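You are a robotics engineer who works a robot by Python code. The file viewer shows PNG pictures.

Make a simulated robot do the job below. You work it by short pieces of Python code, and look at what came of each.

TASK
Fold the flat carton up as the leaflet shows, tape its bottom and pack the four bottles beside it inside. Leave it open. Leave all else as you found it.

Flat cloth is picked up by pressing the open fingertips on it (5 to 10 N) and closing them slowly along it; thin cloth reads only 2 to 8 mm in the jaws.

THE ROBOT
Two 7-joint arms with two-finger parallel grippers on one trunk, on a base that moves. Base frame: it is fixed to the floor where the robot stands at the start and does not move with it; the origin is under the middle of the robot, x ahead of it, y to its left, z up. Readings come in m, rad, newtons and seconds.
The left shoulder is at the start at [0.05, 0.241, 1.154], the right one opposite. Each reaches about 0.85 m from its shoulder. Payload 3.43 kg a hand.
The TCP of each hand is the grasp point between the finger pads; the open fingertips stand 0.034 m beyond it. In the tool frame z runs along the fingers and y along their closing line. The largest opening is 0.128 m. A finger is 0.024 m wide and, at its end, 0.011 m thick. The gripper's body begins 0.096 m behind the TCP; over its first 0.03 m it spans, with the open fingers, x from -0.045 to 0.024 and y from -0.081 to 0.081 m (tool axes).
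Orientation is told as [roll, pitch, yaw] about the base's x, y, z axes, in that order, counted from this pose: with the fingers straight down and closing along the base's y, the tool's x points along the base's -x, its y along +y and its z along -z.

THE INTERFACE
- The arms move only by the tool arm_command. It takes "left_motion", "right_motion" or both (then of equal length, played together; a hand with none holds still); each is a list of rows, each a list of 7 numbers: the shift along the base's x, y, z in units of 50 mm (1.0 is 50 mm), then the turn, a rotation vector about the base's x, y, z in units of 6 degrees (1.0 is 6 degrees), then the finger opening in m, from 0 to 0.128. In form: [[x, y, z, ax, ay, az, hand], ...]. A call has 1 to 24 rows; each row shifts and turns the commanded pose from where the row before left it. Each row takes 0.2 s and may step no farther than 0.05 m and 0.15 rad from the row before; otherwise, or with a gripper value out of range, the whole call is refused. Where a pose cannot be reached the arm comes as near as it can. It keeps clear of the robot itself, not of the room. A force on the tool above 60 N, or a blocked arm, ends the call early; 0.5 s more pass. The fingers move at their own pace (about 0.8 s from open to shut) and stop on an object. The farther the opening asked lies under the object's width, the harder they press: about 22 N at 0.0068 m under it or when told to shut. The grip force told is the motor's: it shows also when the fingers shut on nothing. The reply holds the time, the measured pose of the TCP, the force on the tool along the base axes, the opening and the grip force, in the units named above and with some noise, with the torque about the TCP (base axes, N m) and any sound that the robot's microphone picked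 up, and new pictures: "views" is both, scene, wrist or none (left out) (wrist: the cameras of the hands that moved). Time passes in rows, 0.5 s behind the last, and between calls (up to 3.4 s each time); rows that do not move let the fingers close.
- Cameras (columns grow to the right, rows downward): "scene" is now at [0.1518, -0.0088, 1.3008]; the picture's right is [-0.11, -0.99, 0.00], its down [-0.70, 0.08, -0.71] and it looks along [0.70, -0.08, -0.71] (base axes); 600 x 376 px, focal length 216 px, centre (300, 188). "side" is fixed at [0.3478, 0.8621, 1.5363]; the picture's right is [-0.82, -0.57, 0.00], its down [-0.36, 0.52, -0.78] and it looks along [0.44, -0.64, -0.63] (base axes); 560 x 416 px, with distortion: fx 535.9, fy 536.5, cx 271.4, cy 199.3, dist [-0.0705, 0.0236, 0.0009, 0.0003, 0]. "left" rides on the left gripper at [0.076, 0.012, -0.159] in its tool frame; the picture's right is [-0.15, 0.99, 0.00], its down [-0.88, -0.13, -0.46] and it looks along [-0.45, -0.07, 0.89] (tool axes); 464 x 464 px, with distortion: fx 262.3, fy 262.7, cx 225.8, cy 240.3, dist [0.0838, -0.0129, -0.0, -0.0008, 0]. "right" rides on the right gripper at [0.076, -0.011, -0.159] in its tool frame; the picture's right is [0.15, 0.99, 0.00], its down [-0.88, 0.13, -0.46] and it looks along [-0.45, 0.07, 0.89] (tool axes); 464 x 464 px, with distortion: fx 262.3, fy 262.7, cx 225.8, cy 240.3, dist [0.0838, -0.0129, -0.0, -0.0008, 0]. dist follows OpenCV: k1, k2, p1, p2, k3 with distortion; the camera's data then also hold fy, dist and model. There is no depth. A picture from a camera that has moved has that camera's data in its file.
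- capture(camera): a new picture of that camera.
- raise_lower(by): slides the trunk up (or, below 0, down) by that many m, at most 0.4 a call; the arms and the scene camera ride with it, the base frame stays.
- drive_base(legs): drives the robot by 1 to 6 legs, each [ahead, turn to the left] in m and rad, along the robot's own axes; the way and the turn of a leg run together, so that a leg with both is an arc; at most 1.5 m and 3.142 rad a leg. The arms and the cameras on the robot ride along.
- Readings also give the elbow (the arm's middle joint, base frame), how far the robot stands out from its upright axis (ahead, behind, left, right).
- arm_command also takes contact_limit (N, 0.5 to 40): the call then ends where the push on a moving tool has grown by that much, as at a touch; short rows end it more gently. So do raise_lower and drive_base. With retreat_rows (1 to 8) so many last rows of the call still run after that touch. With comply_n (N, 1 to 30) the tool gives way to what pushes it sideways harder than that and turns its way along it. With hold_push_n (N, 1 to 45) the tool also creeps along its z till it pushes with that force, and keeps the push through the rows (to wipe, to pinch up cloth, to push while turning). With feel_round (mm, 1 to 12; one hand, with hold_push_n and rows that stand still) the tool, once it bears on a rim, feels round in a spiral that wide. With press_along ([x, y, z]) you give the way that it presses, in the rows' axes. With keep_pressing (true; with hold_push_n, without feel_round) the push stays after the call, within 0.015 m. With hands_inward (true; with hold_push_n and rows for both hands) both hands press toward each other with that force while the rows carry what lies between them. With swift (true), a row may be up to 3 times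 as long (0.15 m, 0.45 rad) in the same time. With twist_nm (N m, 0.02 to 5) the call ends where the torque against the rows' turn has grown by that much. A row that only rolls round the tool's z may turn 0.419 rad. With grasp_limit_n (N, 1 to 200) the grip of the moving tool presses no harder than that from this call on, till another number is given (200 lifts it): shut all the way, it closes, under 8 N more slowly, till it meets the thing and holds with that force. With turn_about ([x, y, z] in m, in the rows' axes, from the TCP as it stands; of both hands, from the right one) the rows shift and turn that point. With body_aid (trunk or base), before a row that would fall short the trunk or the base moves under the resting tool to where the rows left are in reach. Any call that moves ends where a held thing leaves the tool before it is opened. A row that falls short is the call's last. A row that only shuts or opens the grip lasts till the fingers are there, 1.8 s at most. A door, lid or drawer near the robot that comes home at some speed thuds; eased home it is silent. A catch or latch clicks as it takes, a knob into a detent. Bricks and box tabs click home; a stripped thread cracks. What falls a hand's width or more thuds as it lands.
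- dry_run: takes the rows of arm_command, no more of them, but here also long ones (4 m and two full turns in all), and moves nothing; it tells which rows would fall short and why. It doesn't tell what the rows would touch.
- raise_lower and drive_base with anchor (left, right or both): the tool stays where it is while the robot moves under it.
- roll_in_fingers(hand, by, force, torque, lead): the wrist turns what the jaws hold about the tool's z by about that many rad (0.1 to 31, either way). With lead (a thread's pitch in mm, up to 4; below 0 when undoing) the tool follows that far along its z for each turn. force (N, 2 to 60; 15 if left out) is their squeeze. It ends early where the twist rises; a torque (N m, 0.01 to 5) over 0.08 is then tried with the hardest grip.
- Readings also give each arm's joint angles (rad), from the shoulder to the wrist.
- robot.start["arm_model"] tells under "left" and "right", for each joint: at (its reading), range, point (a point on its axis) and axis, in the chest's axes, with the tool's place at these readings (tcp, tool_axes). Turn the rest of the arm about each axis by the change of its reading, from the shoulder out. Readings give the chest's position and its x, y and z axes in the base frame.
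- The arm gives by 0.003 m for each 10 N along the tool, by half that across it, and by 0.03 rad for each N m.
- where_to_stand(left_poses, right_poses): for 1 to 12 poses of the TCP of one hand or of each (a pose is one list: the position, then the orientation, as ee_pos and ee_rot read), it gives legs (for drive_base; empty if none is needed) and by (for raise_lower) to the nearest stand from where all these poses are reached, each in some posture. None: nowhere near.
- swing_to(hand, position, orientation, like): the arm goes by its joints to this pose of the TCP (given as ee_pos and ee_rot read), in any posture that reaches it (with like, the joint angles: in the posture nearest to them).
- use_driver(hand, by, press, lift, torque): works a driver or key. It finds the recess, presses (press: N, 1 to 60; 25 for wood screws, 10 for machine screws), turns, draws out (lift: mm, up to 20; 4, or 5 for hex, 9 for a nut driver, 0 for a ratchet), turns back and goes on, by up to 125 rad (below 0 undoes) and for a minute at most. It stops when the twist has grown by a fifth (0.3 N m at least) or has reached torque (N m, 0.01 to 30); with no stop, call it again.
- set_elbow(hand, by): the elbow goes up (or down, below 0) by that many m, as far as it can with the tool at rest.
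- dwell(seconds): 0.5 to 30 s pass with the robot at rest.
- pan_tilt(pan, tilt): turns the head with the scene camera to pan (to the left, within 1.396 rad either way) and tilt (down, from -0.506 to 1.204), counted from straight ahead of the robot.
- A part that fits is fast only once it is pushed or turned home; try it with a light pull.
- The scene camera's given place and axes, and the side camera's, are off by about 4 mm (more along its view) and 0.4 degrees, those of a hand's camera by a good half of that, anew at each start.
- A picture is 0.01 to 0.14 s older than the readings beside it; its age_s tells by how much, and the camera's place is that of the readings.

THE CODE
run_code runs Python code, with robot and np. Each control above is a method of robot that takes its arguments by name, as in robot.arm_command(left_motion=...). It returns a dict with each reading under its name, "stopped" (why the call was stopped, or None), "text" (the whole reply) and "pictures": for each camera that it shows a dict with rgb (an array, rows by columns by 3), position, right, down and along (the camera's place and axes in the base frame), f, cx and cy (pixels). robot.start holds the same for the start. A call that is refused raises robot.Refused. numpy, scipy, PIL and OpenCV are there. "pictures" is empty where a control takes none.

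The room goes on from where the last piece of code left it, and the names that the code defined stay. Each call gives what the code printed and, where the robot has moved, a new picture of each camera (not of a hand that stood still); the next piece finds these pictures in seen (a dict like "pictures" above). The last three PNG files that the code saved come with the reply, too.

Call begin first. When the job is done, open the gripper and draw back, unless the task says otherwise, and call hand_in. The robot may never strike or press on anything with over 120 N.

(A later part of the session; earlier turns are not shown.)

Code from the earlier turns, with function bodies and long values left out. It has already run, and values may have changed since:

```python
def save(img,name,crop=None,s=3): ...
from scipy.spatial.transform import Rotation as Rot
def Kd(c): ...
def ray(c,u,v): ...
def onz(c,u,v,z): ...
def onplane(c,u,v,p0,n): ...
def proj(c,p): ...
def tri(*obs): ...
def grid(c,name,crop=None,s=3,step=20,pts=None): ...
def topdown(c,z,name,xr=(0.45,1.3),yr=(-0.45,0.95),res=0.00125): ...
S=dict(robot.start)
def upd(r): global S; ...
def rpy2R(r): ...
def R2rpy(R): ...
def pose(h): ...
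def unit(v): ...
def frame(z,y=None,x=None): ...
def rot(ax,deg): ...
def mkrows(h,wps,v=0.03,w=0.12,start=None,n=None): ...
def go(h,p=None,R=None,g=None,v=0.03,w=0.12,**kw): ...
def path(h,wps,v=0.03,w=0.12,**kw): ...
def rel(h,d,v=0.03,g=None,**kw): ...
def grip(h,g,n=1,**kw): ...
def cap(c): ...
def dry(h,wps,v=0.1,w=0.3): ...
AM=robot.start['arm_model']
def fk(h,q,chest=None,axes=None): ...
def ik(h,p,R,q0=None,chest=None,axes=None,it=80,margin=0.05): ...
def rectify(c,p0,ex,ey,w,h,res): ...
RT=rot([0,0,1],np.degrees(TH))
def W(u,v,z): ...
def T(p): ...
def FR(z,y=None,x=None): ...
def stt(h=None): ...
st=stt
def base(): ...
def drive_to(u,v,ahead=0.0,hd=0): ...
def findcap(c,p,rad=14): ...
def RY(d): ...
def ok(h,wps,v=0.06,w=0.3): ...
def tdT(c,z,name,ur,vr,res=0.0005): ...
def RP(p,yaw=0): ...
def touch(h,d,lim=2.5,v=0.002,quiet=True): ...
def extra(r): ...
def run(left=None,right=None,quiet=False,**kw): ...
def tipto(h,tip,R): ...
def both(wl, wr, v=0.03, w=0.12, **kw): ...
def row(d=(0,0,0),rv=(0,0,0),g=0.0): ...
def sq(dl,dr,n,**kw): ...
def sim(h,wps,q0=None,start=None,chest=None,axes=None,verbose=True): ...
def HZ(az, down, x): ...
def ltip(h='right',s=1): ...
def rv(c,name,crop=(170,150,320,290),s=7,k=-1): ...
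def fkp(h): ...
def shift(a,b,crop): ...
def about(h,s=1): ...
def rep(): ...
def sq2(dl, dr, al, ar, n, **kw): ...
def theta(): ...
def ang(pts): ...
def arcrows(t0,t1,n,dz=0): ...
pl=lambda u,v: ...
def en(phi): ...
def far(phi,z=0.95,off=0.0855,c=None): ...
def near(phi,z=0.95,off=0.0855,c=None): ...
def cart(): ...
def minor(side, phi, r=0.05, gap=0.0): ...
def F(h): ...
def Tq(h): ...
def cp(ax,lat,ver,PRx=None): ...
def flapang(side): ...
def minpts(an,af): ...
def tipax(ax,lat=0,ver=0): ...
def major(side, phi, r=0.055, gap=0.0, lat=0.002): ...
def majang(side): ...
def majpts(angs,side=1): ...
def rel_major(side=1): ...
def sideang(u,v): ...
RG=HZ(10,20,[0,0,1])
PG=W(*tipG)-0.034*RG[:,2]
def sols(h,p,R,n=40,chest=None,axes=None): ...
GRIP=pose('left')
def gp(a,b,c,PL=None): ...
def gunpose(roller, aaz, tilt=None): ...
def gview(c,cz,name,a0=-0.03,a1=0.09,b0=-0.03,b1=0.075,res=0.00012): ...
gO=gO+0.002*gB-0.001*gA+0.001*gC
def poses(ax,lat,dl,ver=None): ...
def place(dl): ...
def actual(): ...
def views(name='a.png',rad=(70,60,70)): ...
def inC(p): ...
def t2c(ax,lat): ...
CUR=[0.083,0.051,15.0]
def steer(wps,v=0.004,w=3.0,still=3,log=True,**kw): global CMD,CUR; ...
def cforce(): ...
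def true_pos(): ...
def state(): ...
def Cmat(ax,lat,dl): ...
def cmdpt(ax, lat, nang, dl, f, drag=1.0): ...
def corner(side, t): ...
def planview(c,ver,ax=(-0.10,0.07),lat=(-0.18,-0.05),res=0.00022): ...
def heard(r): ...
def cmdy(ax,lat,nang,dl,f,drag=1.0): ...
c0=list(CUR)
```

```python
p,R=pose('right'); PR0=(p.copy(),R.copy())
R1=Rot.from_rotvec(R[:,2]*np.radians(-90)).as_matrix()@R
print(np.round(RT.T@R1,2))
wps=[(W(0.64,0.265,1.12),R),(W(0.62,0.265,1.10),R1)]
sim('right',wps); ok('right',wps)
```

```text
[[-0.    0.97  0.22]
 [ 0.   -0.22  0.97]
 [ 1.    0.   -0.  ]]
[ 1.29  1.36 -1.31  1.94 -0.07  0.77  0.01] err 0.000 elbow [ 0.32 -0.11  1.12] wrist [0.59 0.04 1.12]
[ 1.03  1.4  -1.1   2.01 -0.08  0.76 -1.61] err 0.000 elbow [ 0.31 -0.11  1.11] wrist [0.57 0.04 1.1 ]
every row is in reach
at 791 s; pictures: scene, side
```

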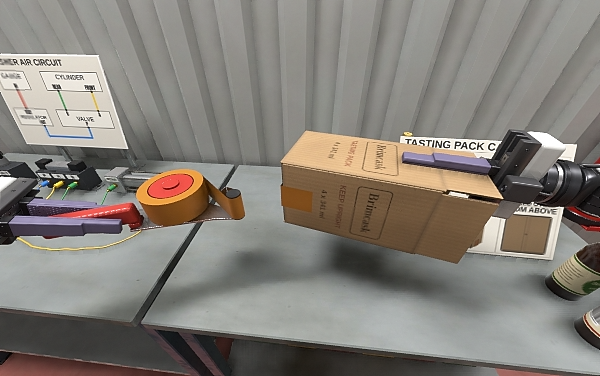

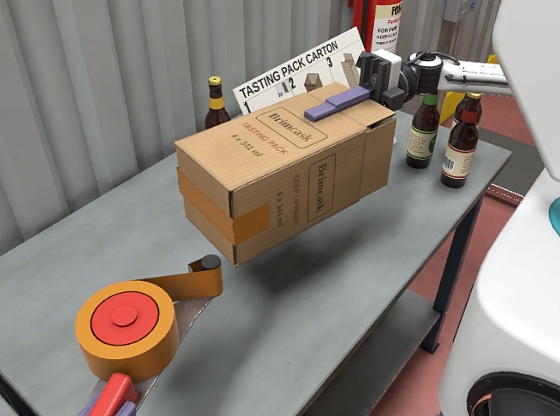

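```python
wps=[(W(0.65,0.265,1.13),R),(W(0.63,0.265,1.125),R1)]
r=path('right',wps,v=0.015,w=0.08)
c=cap('side'); save(c,'a.png',(100,40,420,300),3)
c=cap('scene'); save(c,'b.png',(240,60,560,300),3)
```

```text
right uvz [0.6283 0.2669 1.1272] z [0.23  0.973 0.001] y [ 0.973 -0.23  -0.002] F [ 0.5  0.2 -1.2] T [-0.1   0.07 -0.01] w 0.0029 gf 21.5 q [ 1.03  1.36 -1.02  1.98 -0.15  0.76 -1.49]
at 796 s; pictures: scene, right, side, a.png, b.png
```

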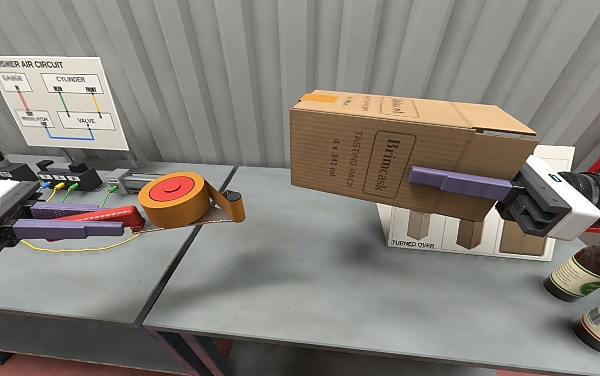

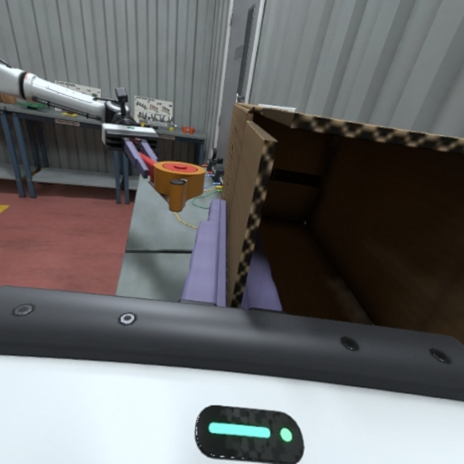

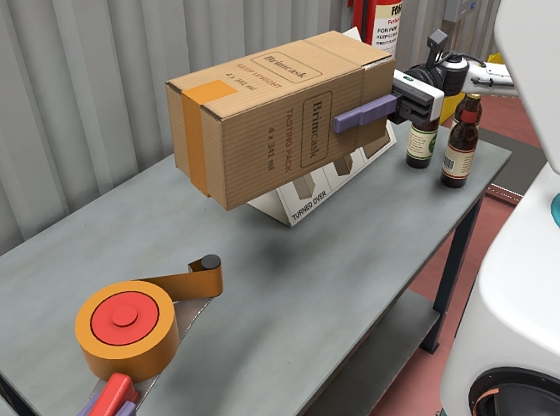

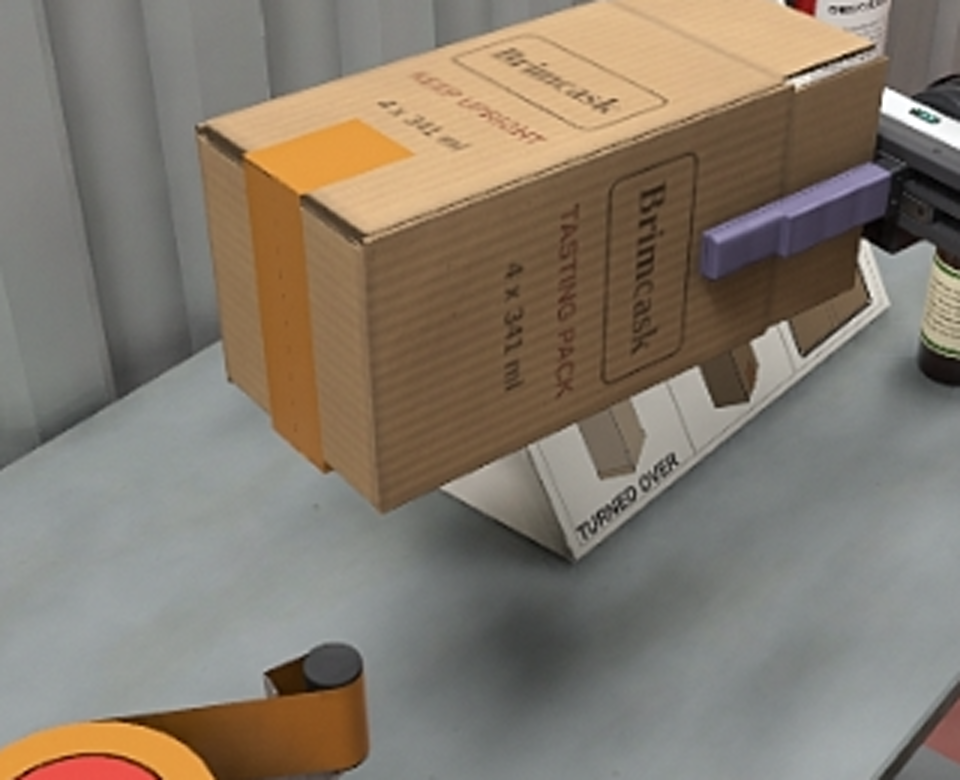

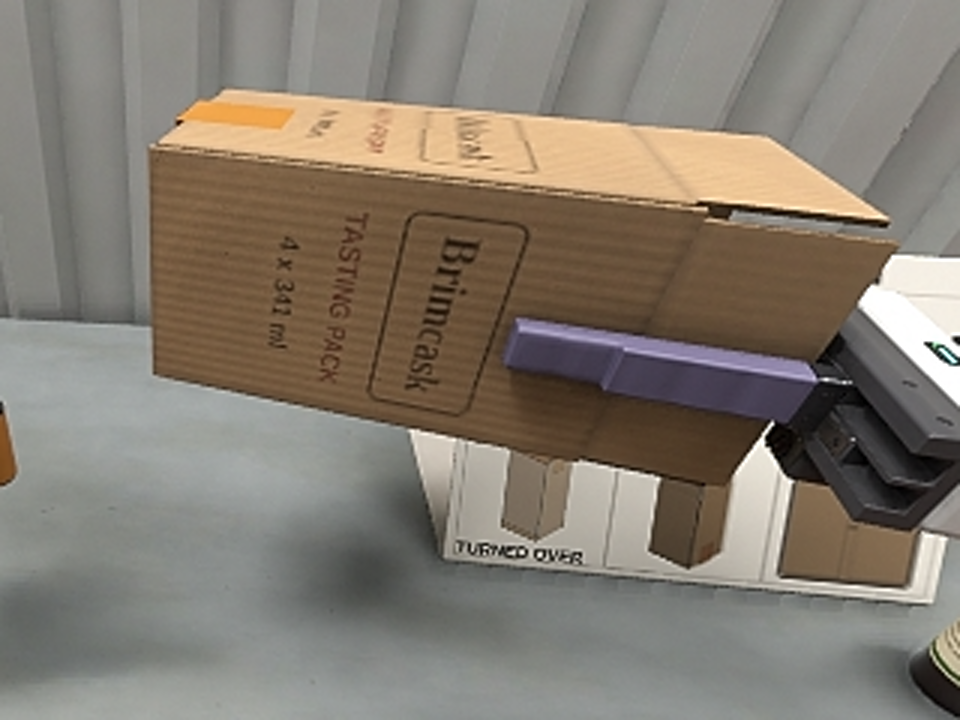

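```python
p,R=pose('left'); print('roller',T(p+R@gO), 'gO',gO, 'PG',T(PG), 'GRIP', T(GRIP[0]) if isinstance(GRIP,tuple) else GRIP)
print(np.round(RT.T@RG,3))
print(S['chest position'] if 'chest position' in S else [k for k in S])
wpsG=[gunpose(W(0.76,0.62,1.0),110),gunpose(W(0.87,0.63,0.95),135),gunpose(W(0.94,0.64,0.94),155),gunpose(W(0.98,0.66,0.93),175),(PG+W(0,-0.001,0.04),RG)]
for w_ in wpsG: print(T(w_[0]))
sim('left',wpsG); ok('left',wpsG)
print(S['left_elbow'] if 'left_elbow' in S else '')
```

```text
roller [0.6229 0.5773 1.0475] gO [0.0784 0.0327 0.2057] PG [0.7788 0.6514 0.8291] GRIP [0.7782 0.6471 0.8275]
[[ 0.337  0.174  0.925]
 [ 0.059 -0.985  0.163]
 [ 0.94   0.    -0.342]]
[0.2263, 0.4136, 1.144]
[0.7154 0.838  0.9967]
[0.7374 0.8087 0.9467]
[0.7543 0.7626 0.9367]
[0.7636 0.7117 0.9267]
[0.7788 0.6504 0.8691]
[ 1.25  1.26 -1.33  1.04 -0.39  1.42 -1.63] err 0.000 elbow [0.35 0.96 1.11] wrist [0.64 1.05 1.08]
[ 1.06  1.45 -1.37  1.56 -0.23  0.64 -1.62] err 0.000 elbow [0.29 0.98 1.12] wrist [0.58 0.97 1.03]
[ 1.24  1.45 -1.63  1.92 -0.19 -0.07 -1.53] err 0.000 elbow [0.3  0.98 1.12] wrist [0.55 0.86 1.02]
[ 1.22  1.21 -1.66  2.11 -0.12 -0.83 -1.5 ] err 0.000 elbow [0.36 0.95 1.1 ] wrist [0.54 0.73 1.01]
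[ 1.1   0.79 -1.66  1.95 -0.18 -1.34 -1.37] err 0.000 elbow [0.45 0.88 1.04] wrist [0.56 0.61 0.95]
every row is in reach
[0.2674, 0.9583, 1.1692]
at 796 s; pictures: scene, side
```

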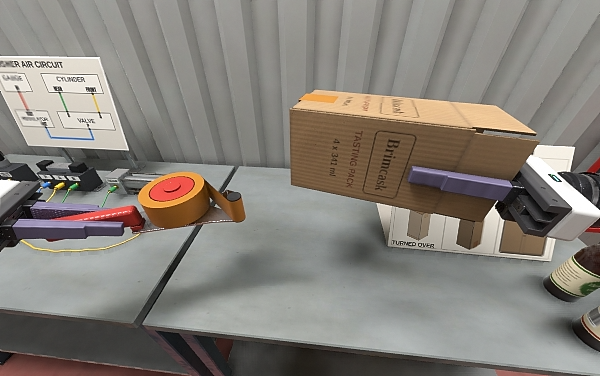

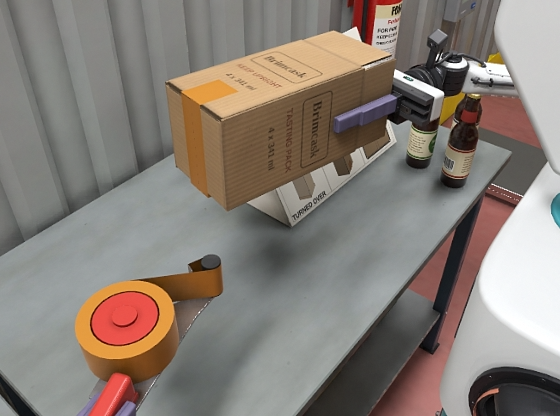

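```python
wpsG=[gunpose(W(0.74,0.62,0.98),115),gunpose(W(0.87,0.63,0.95),135),gunpose(W(0.94,0.64,0.94),155),gunpose(W(0.98,0.66,0.93),175)]
r=path('left',wpsG,v=0.015,w=0.06)
print(T(S['left_elbow']))
```

```text
left uvz [0.7631 0.711  0.928 ] z [ 0.936 -0.092 -0.341] y [-0.097 -0.995  0.002] F [-0.3  0.3 -3.5] T [-0.04  0.44 -0.01] w 0.022 gf 21.4 q [ 1.57  1.17 -2.08  2.11 -0.18 -0.84 -1.3 ]
[0.3807 0.9502 1.1385]
at 803 s; pictures: scene, right, left, side
```

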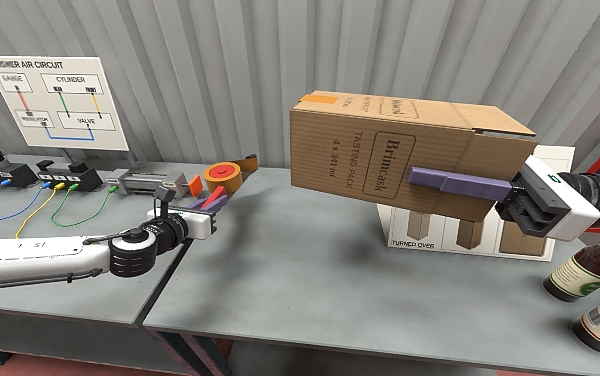

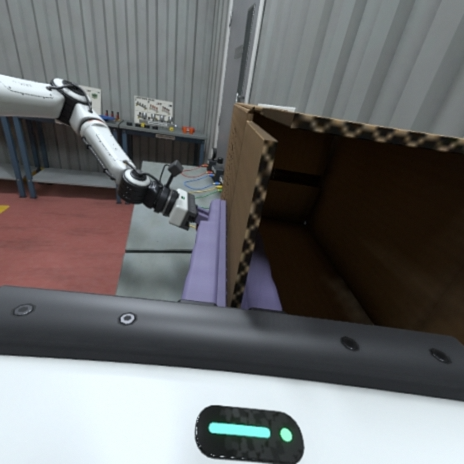

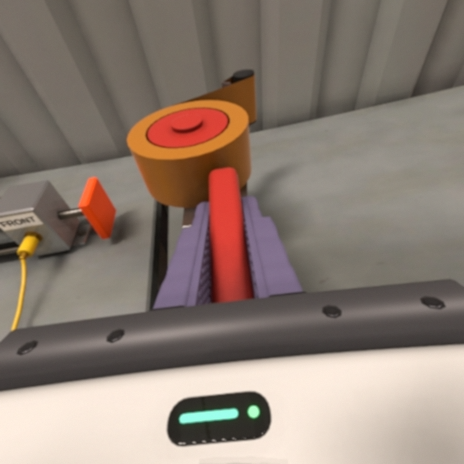

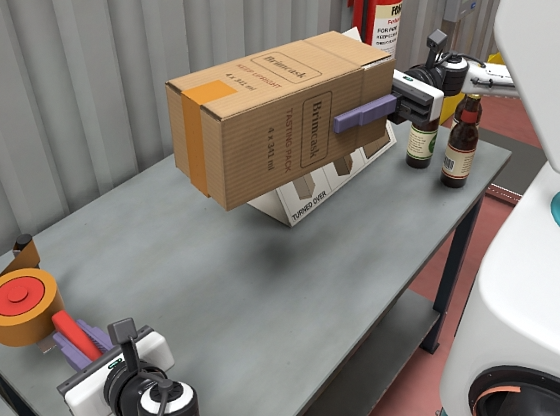

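```python
r=go('left',PG+W(0,-0.002,0.025),RG,v=0.012,w=0.05)
print(T(S['left_elbow']))
r=rel('left',W(0,0,-0.032),v=0.003,contact_limit=5)
print(T(S['left_elbow']))
```

```text
left uvz [0.7801 0.6495 0.8546] z [ 0.924  0.164 -0.345] y [ 0.175 -0.985  0.001] F [ 0.4 -1.  -3.5] T [-0.16  0.39  0.03] w 0.022 gf 22.3 q [ 1.36  0.72 -2.    1.92 -0.09 -1.36 -1.14]
[0.4788 0.8599 1.0809]
STOP 0 stopped in row 11 (left hand): the force on the tool changed by as much as was asked; the commanded 
left uvz [0.7776 0.648  0.8292] z [ 0.925  0.176 -0.336] y [ 0.185 -0.983 -0.006] F [ 1.1 -1.4 -0.6] T [-0.17  0.26  0.  ] w 0.022 gf 22.7 q [ 1.3   0.69 -2.02  1.86 -0.15 -1.37 -1.1 ]
[0.4832 0.8516 1.0601]
at 808 s; pictures: scene, right, left, side
```

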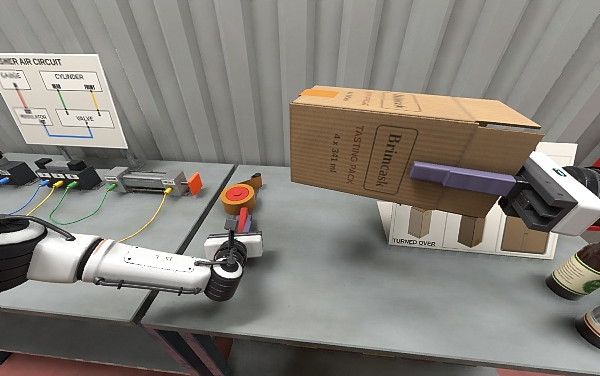

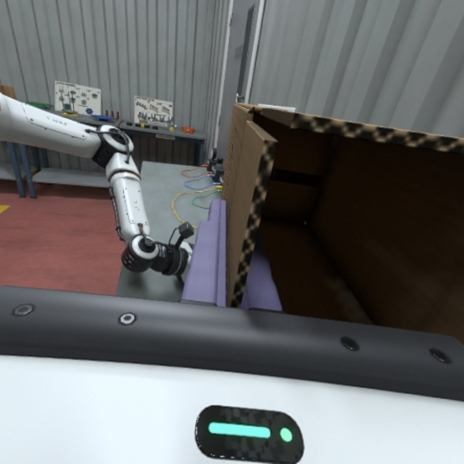

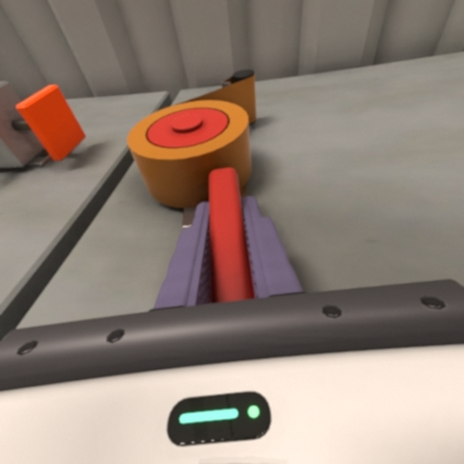

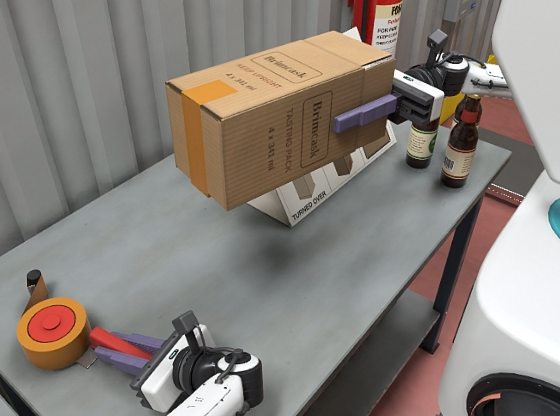

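```python
r=grip('left',0.05,3)
r=rel('left',W(-0.005,0,0.04),v=0.008)
r=rel('left',W(-0.0,0.02,0.08),v=0.02)
print(T(S['left_elbow']))
```

```text
left uvz [0.7777 0.65   0.8277] z [ 0.923  0.175 -0.344] y [ 0.185 -0.983 -0.004] F [ 0.1 -0.3 -0.3] T [0.01 0.   0.01] w 0.05 gf 0.1 q [ 1.3   0.69 -2.02  1.86 -0.14 -1.36 -1.11]
left uvz [0.7731 0.647  0.8672] z [ 0.923  0.173 -0.344] y [ 0.183 -0.983 -0.003] F [ 0.  -0.6 -0.3] T [ 0.01  0.03 -0.01] w 0.05 gf 0.0 q [ 1.36  0.74 -1.98  1.96 -0.07 -1.4  -1.18]
left uvz [0.7736 0.6694 0.9484] z [ 0.922  0.172 -0.345] y [ 0.182 -0.983 -0.004] F [ 0.  -0.4 -0.3] T [ 0.    0.   -0.01] w 0.05 gf 0.1 q [ 1.52  0.87 -1.91  2.11  0.08 -1.38 -1.32]
[0.4576 0.8956 1.1221]
at 812 s; pictures: scene, right, left, side
```

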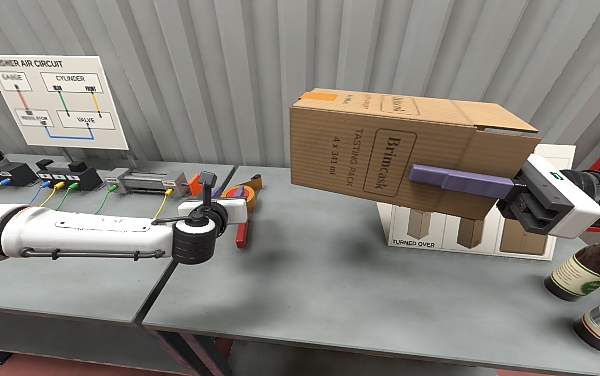

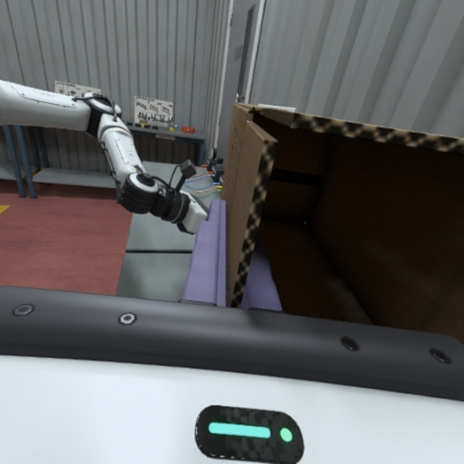

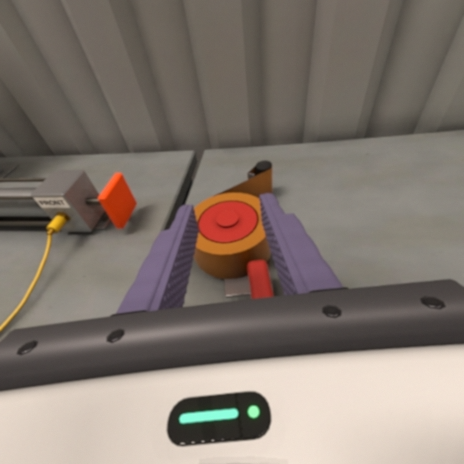

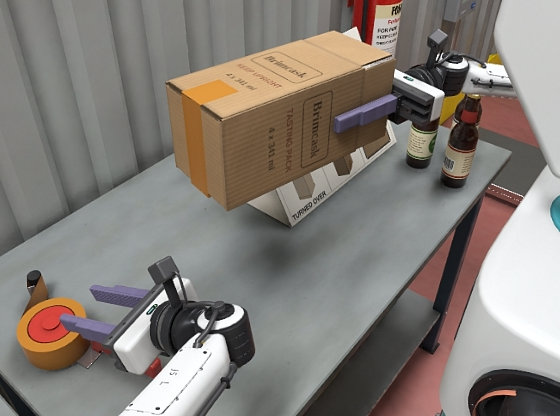

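```python
print(S['stands out'], [k for k in S])
am=robot.start['arm_model']
for j in am['right']['joints'] if isinstance(am['right'],dict) and 'joints' in am['right'] else am['right']: print(j)
for z in (1.25,1.30,1.33,1.36,1.39):
    for yaw in (0,-90,-180):
        r=robot.where_to_stand(right_poses=[list(W(0.62,0.25,z))+list(R2rpy(RY(yaw)))] if 'R2rpy' in globals() else [list(map(float,W(0.62,0.25,z)))+list(map(float,Rot.from_matrix(RY(yaw)@RD0.T).as_euler('xyz')))])
        print(z,yaw,r['text'][:200])
```

```text
[0.624, 0.28, 0.531, 0.606] ['stopped', 'text', 'time', 'left_ee_pos', 'left_ee_rot', 'left_wrist_force', 'left_wrist_torque', 'left_grip_width', 'left_gripper_force', 'left_joint angles', 'left_elbow', 'right_ee_pos', 'right_ee_rot', 'right_wrist_force', 'right_wrist_torque', 'right_grip_width', 'right_gripper_force', 'right_joint angles', 'right_elbow', 'trunk travel left (down, up)', 'robot x, y, heading', 'stands out', 'chest position', 'chest axes', 'head pan, tilt', 'pictures', 'arm_model', "left joints allow a turn about the tool's z of", "right joints allow a turn about the tool's z of", 'left_mean force', 'right_mean force', 'stopped in row 5 (right hand)', 'stopped in row 4 (right hand)', 'stopped in row 13 (right hand)', 'stopped in row 17 (right hand)', 'stopped in row 6 (right hand)', 'stopped in row 8 (right hand)', 'stopped in row 10 (right hand)', 'stopped in row 10 (left hand)', 'stopped in row 11 (right hand)', 'stopped in row 9 (left hand)', 'left_still pressing with', 'right hand out of reach, approached as far as the arm can', 'stopped in row 12 (left hand)', 'stopped in row 12 (right hand)', 'stopped in row 6 (left hand)', 'stopped in row 5 (left hand)', 'heard', 'stopped in row 11 (left hand)']
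at
range
point
axis
slides
tcp
tool_axes
1.25 0 legs: [[0.0, 0.262]]
by: 0.0
1.25 -90 legs: [[0.0, 0.262]]
by: 0.0
1.25 -180 legs: [[0.0, 0.262]]
by: 0.0
1.3 0 legs: [[0.0, 0.524]]
by: 0.0
1.3 -90 legs: [[0.0, 0.524]]
by: 0.0
1.3 -180 legs: [[0.0, 0.524]]
by: 0.0
1.33 0 legs: [[0.0, 0.524]]
by: 0.0
1.33 -90 legs: [[0.0, 0.524]]
by: 0.0
1.33 -180 legs: [[0.0, 0.524]]
by: 0.0
1.36 0 legs: [[0.0, -1.571], [-0.075, 0.0], [0.0, 2.618]]
by: 0.0
1.36 -90 legs: [[0.0, -1.571], [-0.075, 0.0], [0.0, 2.618]]
by: 0.0
1.36 -180 legs: [[0.0, -1.571], [-0.075, 0.0], [0.0, 2.618]]
by: 0.0
1.39 0 legs: None
by: None
1.39 -90 legs: None
by: None
1.39 -180 legs: None
by: None
at 812 s; pictures: scene, side
```

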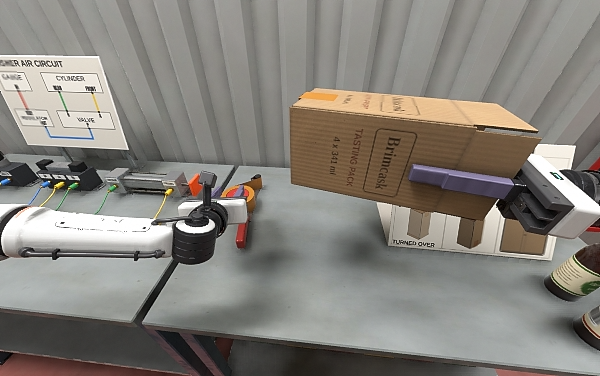

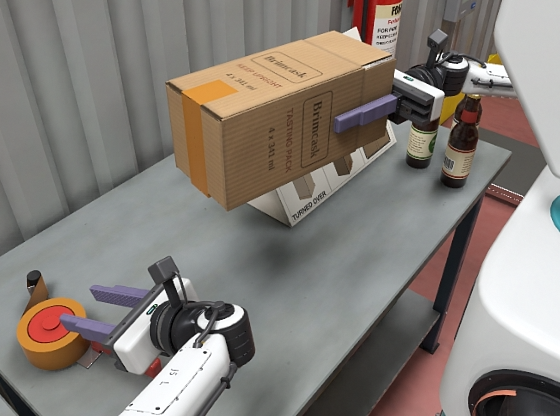

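```python
print(np.round(AM['right']['range'],2)); print(np.round(AM['right']['point'],3)); print(AM['right']['slides'])
print(S['trunk travel left (down, up)'],S['chest position'])
pts=fk('right',np.array(S['right_joint angles']))[2]; print(np.round([T(x) for x in pts],3))
print('upper',np.linalg.norm(pts[3]-pts[1]),'fore',np.linalg.norm(pts[5]-pts[3]))
ch=np.array(S['chest position']); ch[2]+=S['trunk travel left (down, up)'][1]; print('max chest',ch)
sh=fk('right',np.array(S['right_joint angles']),ch)[2][1]; print('shoulder',T(sh))
def reach(h,p,R,chest=None,n=12,axes=None,margin=0.02):
    rg=np.array(AM[h]['range']); rs=np.random.RandomState(1); best=(9,None)
    for i in range(n):
        q,e=ik(h,p,R,rs.uniform(rg[:,0],rg[:,1]),chest,axes,it=60,margin=margin)
        if e<best[0]: best=(e,q)
        if e<5e-4: break
    return best
for z in (1.28,1.31,1.34,1.37):
    print(z,[ (d,round(reach('right',np.array([*(sh+W(d,0.0,0))[:2],z]),RY(-50),ch,n=6)[0],3)) for d in (0.25,0.3,0.35,0.4,0.45,0.5)])
```

```text
[[-1.15  2.97]
 [-0.4   2.57]
 [-2.57  2.57]
 [ 0.03  2.51]
 [-2.86  2.86]
 [-2.01  2.01]
 [-3.    3.  ]]
[[ 0.05  -0.177  0.   ]
 [ 0.05  -0.241  0.   ]
 [ 0.102 -0.315  0.022]
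 [ 0.238 -0.475  0.081]
 [ 0.275 -0.389  0.109]
 [ 0.318 -0.194  0.149]
 [ 0.318 -0.194  0.094]]
[False, False, False, False, False, False, False]
[-0.308, 0.093] [0.2256, 0.4141, 1.1423]
[[ 0.241  0.254  1.142]
 [ 0.241  0.19   1.142]
 [ 0.257  0.099  1.132]
 [ 0.314 -0.11   1.108]
 [ 0.405 -0.074  1.113]
 [ 0.575  0.038  1.128]
 [ 0.588  0.091  1.128]]
upper 0.3106701419038589 fore 0.30071767718193687
max chest [0.2256 0.4141 1.2353]
shoulder [0.2411 0.1896 1.2353]
1.28 [(0.25, np.float64(0.0)), (0.3, np.float64(0.0)), (0.35, np.float64(0.0)), (0.4, np.float64(0.0)), (0.45, np.float64(0.0)), (0.5, np.float64(0.0))]
1.31 [(0.25, np.float64(0.0)), (0.3, np.float64(0.0)), (0.35, np.float64(0.0)), (0.4, np.float64(0.0)), (0.45, np.float64(0.0)), (0.5, np.float64(0.0))]
1.34 [(0.25, np.float64(0.0)), (0.3, np.float64(0.0)), (0.35, np.float64(0.0)), (0.4, np.float64(0.0)), (0.45, np.float64(0.0)), (0.5, np.float64(0.0))]
1.37 [(0.25, np.float64(0.0)), (0.3, np.float64(0.0)), (0.35, np.float64(0.0)), (0.4, np.float64(0.0)), (0.45, np.float64(0.0)), (0.5, np.float64(0.015))]
at 812 s; pictures: none, as the robot has not moved
```

```python
print(robot.start['stands out'], robot.start['left_ee_pos'], robot.start['left_elbow'])
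wps=[(W(0.70,0.70,1.05),HZ(5,40,[0,0,1])),(W(0.50,0.72,1.02),HZ(-10,85,W(1,0,0.2)))]
sim('left',wps); ok('left',wps)
r=upd(robot.pan_tilt(pan=0.6,tilt=1.2)); save(r['pictures']['scene'],'a.png',None,2)
```

```text
[0.476, 0.28, 0.416, 0.537] [0.4311, 0.0931, 1.1217] [0.304, 0.3555, 1.2923]
[ 1.92  1.16 -1.73  2.31  0.95 -1.33 -1.82] err 0.000 elbow [0.38 0.95 1.19] wrist [0.52 0.68 1.2 ]
[ 2.08  1.34 -1.64  2.37  1.89 -1.73 -2.17] err 0.000 elbow [0.32 0.97 1.18] wrist [0.48 0.72 1.26]
every row is in reach
at 814 s; pictures: scene, side, a.png
```

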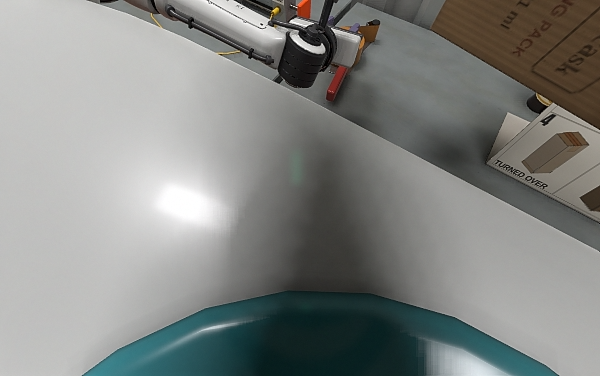

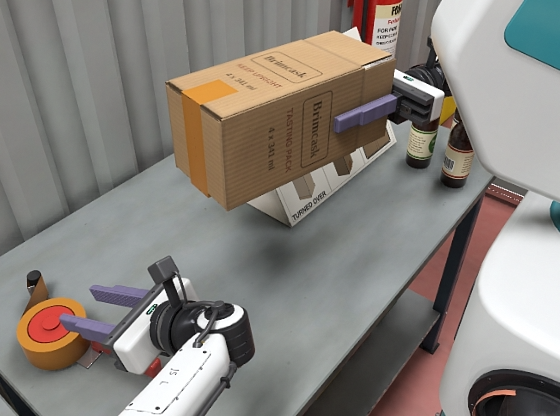

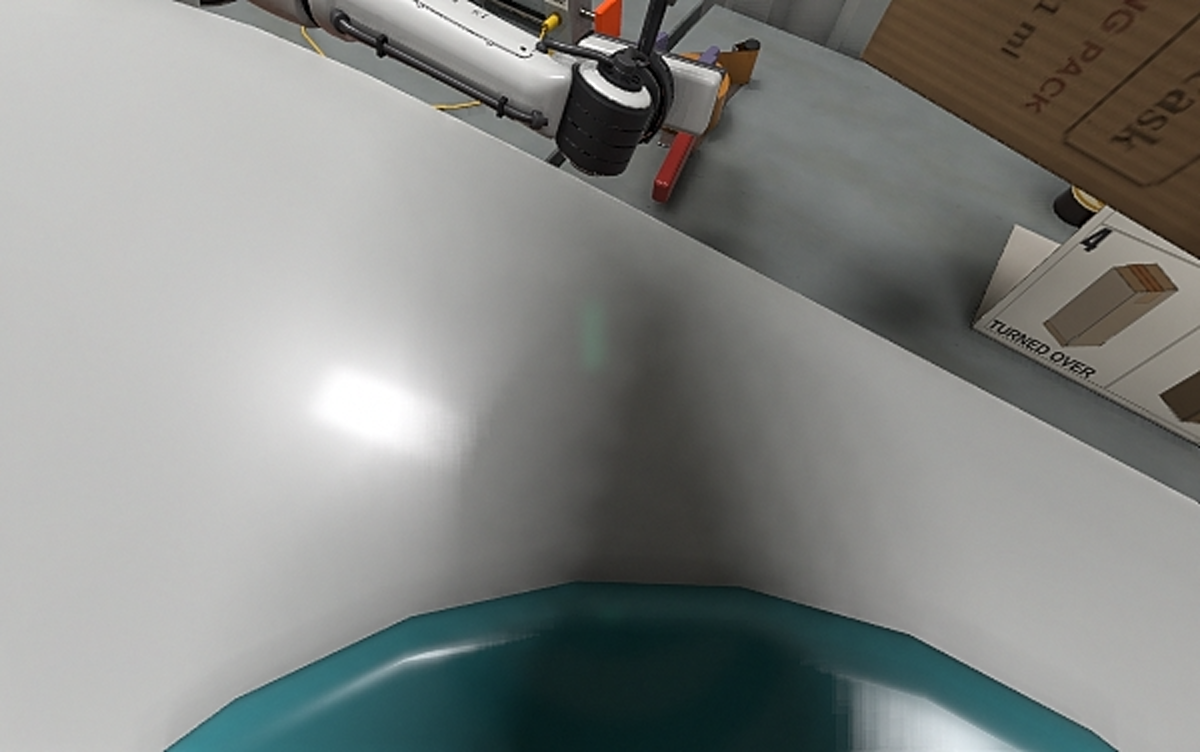

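```python
r=upd(robot.pan_tilt(pan=0.1,tilt=0.65))
wps=[(W(0.70,0.70,1.05),HZ(5,40,[0,0,1])),(W(0.50,0.74,1.02),HZ(5,88,W(1,0.25,0.2)))]
sim('left',wps)
if ok('left',wps):
    r=path('left',wps,v=0.025,w=0.1)
    c=cap('left'); cB=c; save(c,'a.png',None,2)
    tdT(c,0.25,'b.png',(-0.2,0.7),(0.0,1.0),res=0.001)
```

```text
[ 1.92  1.16 -1.73  2.31  0.95 -1.33 -1.82] err 0.000 elbow [0.38 0.95 1.19] wrist [0.52 0.68 1.2 ]
[ 2.07  1.37 -1.65  2.31  1.9  -1.79 -2.  ] err 0.000 elbow [0.32 0.97 1.18] wrist [0.49 0.74 1.26]
every row is in reach
left uvz [0.499  0.7403 1.0198] z [ 0.035 -0.003 -0.999] y [ 0.162 -0.987  0.009] F [ 0.4 -0.1 -0.9] T [0.01 0.03 0.  ] w 0.05 gf 0.0 q [ 2.    1.38 -1.57  2.32  1.89 -1.79 -2.  ]
at 818 s; pictures: scene, left, side, a.png, b.png
```

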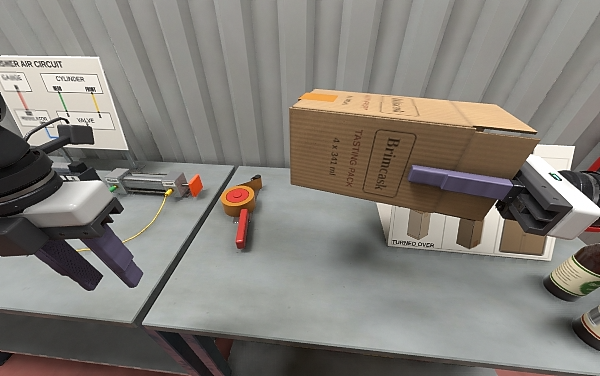

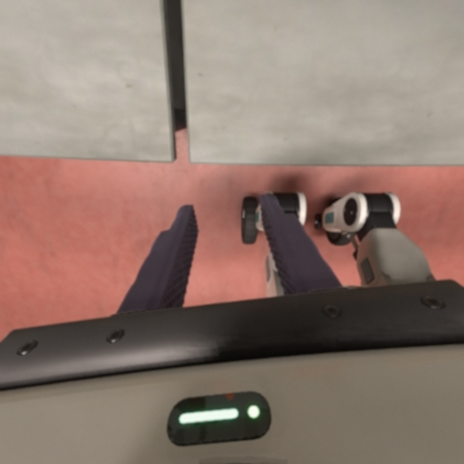

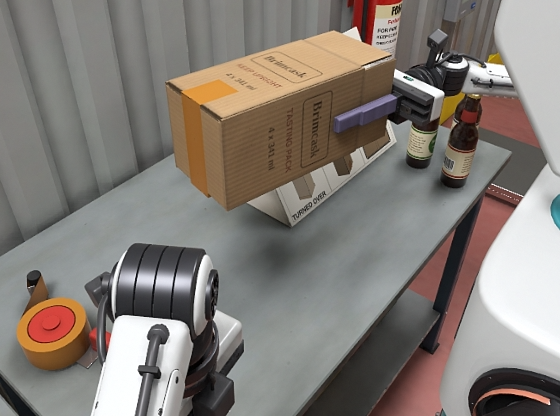

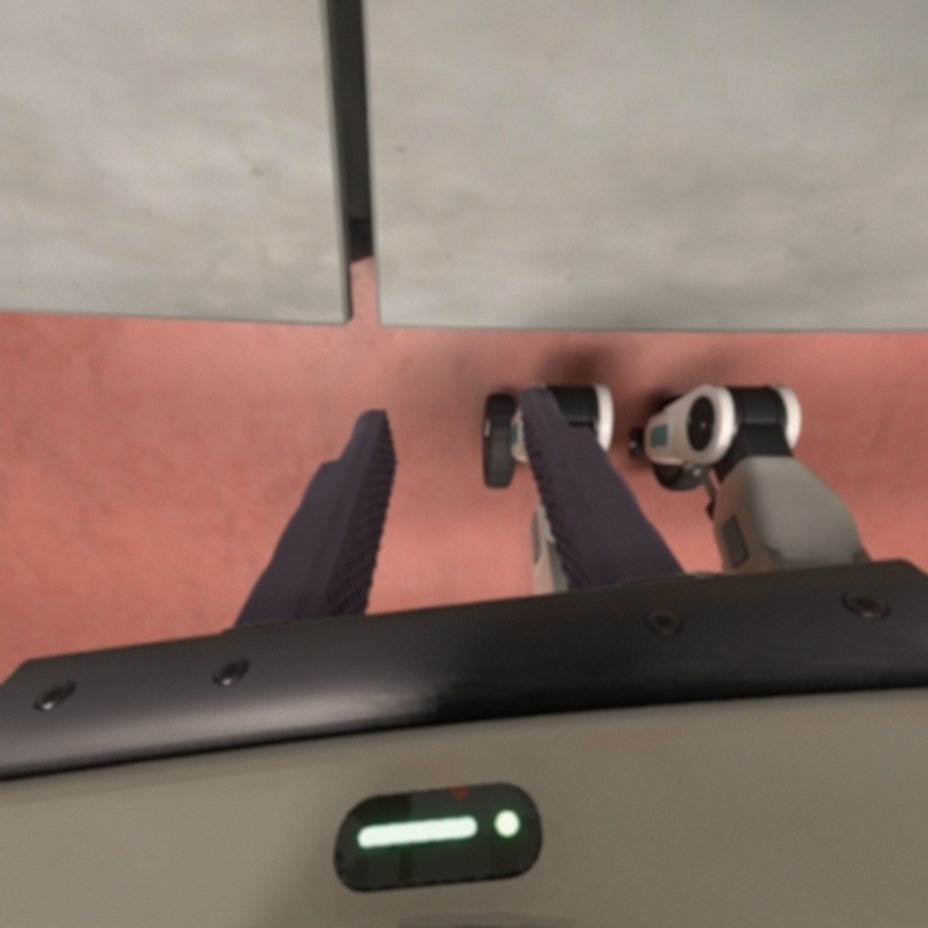

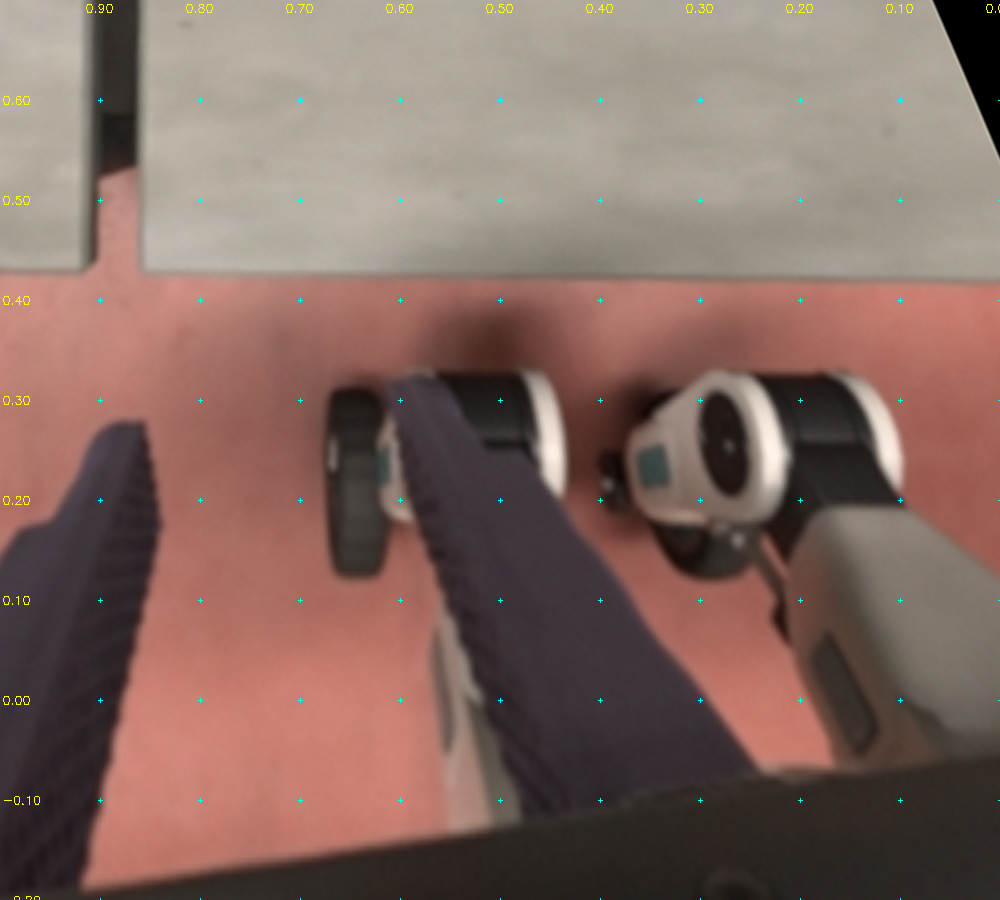

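```python
r=upd(robot.raise_lower(by=0.085)); print(r['stopped'],S['trunk travel left (down, up)'],S['chest position'],base())
st('left'); st('right')
wpsR=[(W(0.58,0.22,1.27),HZ(77,45,[0,0,1])),(W(0.55,0.20,1.29),RY(-95))]
sim('right',wpsR+[(W(0.56,0.2,1.2),RY(0))]); ok('right',wpsR)
wpsL=[(W(0.52,0.72,1.17),RY(150)),(W(0.54,0.70,1.18),RY(70))]
sim('left',wpsL); ok('left',wpsL)
```

```text
None [-0.398, 0.003] [0.2253, 0.4139, 1.2278] (array([0.1906, 0.4309]), np.float64(0.07363341846649657))
left uvz [0.4986 0.7394 1.1039] z [ 0.035 -0.003 -0.999] y [ 0.162 -0.987  0.009] F [ 0.8 -1.3  0.9] T [0.01 0.   0.01] w 0.05 gf 0.1 q [ 2.05  1.38 -1.63  2.32  1.89 -1.78 -2.  ]
right uvz [0.6298 0.2666 1.2122] z [0.228 0.974 0.001] y [ 0.974 -0.228 -0.003] F [-0.1  0.2 -2.2] T [-0.1   0.12 -0.03] w 0.0029 gf 22.3 q [ 0.99  1.36 -0.97  1.98 -0.17  0.76 -1.47]
[ 1.66  1.21 -0.95  1.89 -0.89  1.52 -0.44] err 0.000 elbow [ 0.36 -0.1   1.25] wrist [0.54 0.06 1.44]
[ 2.44  0.81 -1.71  1.71 -0.88  1.96 -0.48] err 0.000 elbow [ 0.39 -0.02  1.4 ] wrist [0.55 0.2  1.53]
[ 2.11  0.91 -1.52  1.93 -1.08  1.89 -2.04] err 0.000 elbow [ 0.42 -0.04  1.33] wrist [0.56 0.2  1.44]
every row is in reach
[ 2.11  1.18 -1.53  2.12  2.04 -1.91 -2.64] err 0.000 elbow [0.36 0.95 1.3 ] wrist [0.52 0.72 1.41]
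[ 1.84  0.78 -1.09  2.46  2.07 -1.96 -2.95] err 0.159 elbow [0.46 0.88 1.3 ] wrist [0.41 0.59 1.38]
left hand would fall short: row 5, 6, 7, 8 (row 5: joint 6, 7 at its end (1 is at the shoulder); short by 0.003 m and 0.122 rad; another posture of the arm reaches the last pose; with body_aid the robot looks for a place from which the rows are in reach)
at 820 s; pictures: scene, right, left, side
```

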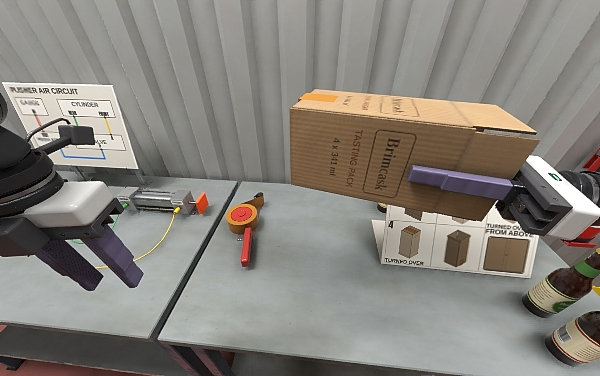

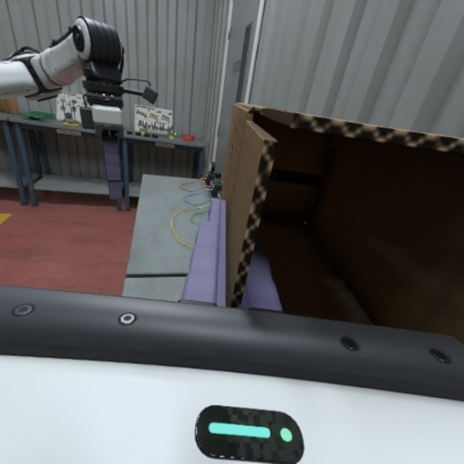

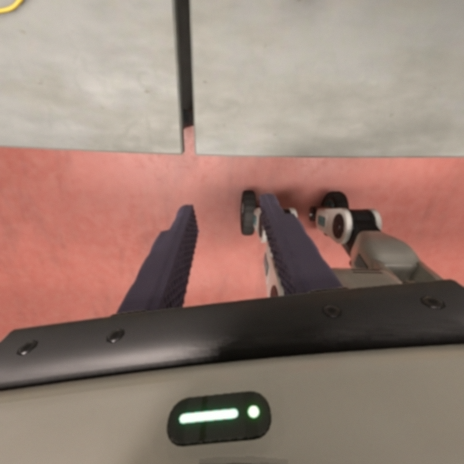

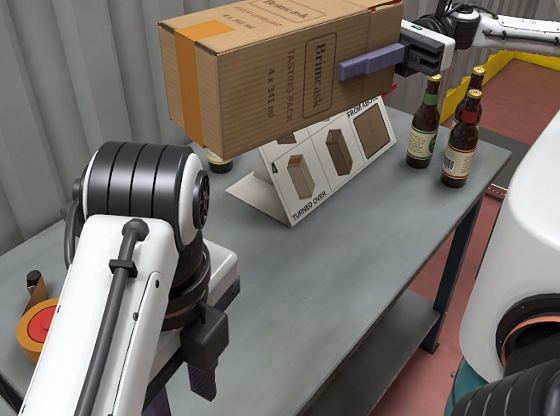

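```python
r=path('right',wpsR,v=0.015,w=0.07)
o=sols('left',W(0.58,0.72,1.17),RY(70),n=30)
```

```text
right uvz [0.5506 0.1986 1.2913] z [ 0.001  0.001 -1.   ] y [ 0.996 -0.087  0.001] F [-0.1  0.4 -0.5] T [-0.02  0.1   0.02] w 0.0029 gf 22.4 q [ 2.35  0.81 -1.59  1.7  -0.92  2.01 -0.45]
0.29 [ 2.43  1.02 -2.03  1.91 -1.08  1.71 -1.1 ] [0.37 0.92 1.35]
0.25 [ 2.65  0.93 -2.32  1.91 -0.98  1.58 -1.17] [0.35 0.91 1.39]
0.23 [-0.33  2.33  0.58  1.91  2.28 -1.45  1.87] [0.33 0.89 1.43]
0.21 [ 2.27  1.05 -1.82  1.91 -1.13  1.8  -1.05] [0.38 0.93 1.33]
0.17 [-0.96  2.08  1.42  1.91  1.99 -1.84  2.11] [0.38 0.93 1.32]
0.1 [-0.23  2.47  0.4   1.91 -0.73  1.34 -1.39] [0.32 0.86 1.46]
0.07 [ 1.96  1.06 -1.44  1.91 -1.22  1.94 -0.99] [0.4  0.93 1.29]
0.05 [ 1.93  1.06 -1.4   1.91  1.92 -1.95  2.16] [0.4  0.93 1.29]
at 826 s; pictures: scene, right, side
```

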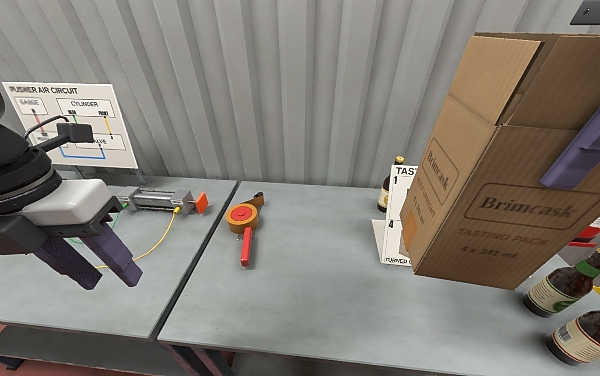

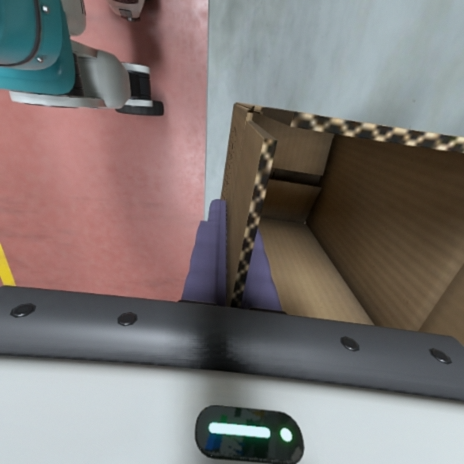

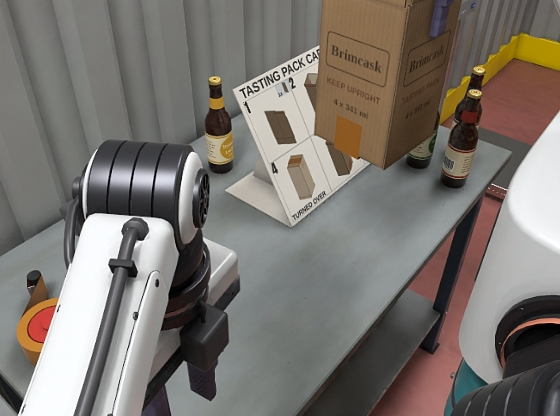

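```python
q0=np.array(S['left_joint angles']); q1=o[0][1]
for s in np.linspace(0,1,9):
    p,R,pts,_=fk('left',q0+(q1-q0)*s); print(round(s,2),np.round(T(p),2),np.round(T(R[:,2]),2))
def rpy(R):
    return [float(x) for x in Rot.from_matrix(R@RD0.T).as_euler('xyz')]
print(rpy(pose('left')[1]),S['left_ee_rot'])
try:
    r=upd(robot.swing_to(hand='left',position=[float(x) for x in W(0.58,0.72,1.17)],orientation=rpy(RY(70)),like=[float(x) for x in q1])); print(r['stopped']); st('left')
except robot.Refused as e: print(e)
```

```text
0.0 [0.5  0.74 1.1 ] [ 0.04 -0.   -1.  ]
0.12 [0.64 0.71 1.15] [ 0.55 -0.13 -0.82]
0.25 [0.72 0.67 1.26] [ 0.87 -0.27 -0.41]
0.38 [0.74 0.62 1.36] [ 0.87 -0.49  0.01]
0.5 [0.69 0.55 1.41] [ 0.62 -0.76  0.19]
0.62 [0.62 0.5  1.38] [ 0.29 -0.96  0.02]
0.75 [0.58 0.51 1.29] [ 0.06 -0.91 -0.4 ]
0.88 [0.57 0.59 1.2 ] [-0.   -0.56 -0.83]
1.0 [0.58 0.72 1.17] [ 0. -0. -1.]
Traceback (most recent call last):
  File "code116", line 6, in <module>
    print(rpy(pose('left')[1]),S['left_ee_rot'])
          ~~~^^^^^^^^^^^^^^^^^
  File "code116", line 5, in rpy
    return [float(x) for x in Rot.from_matrix(R@RD0.T).as_euler('xyz')]
                                                ^^^
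NameError: name 'RD0' is not defined
at 826 s; pictures: none, as the robot has not moved
```

```python
print(R2rpy(pose('left')[1]),S['left_ee_rot'])
try:
    r=upd(robot.swing_to(hand='left',position=[float(x) for x in W(0.58,0.72,1.17)],orientation=[float(x) for x in R2rpy(RY(70))],like=[float(x) for x in q1])); print(r['stopped']); st('left')
except robot.Refused as e: print(e)
print(T(S['left_elbow']),S['stands out'],S['chest position'])
```

```text
[ 0.009  0.034 -3.059] [0.009, 0.034, -3.059]
None
left uvz [0.5792 0.7204 1.1703] z [-0.001  0.    -1.   ] y [-0.94   0.342  0.001] F [-0.7 -0.5  0.2] T [0.03 0.   0.04] w 0.05 gf 0.0 q [ 2.38  1.03 -1.97  1.92 -1.1   1.73 -1.08]
[0.3709 0.9285 1.3488] [0.457, 0.28, 0.567, 0.516] [0.2256, 0.4137, 1.2282]
at 831 s; pictures: scene, left, side
```

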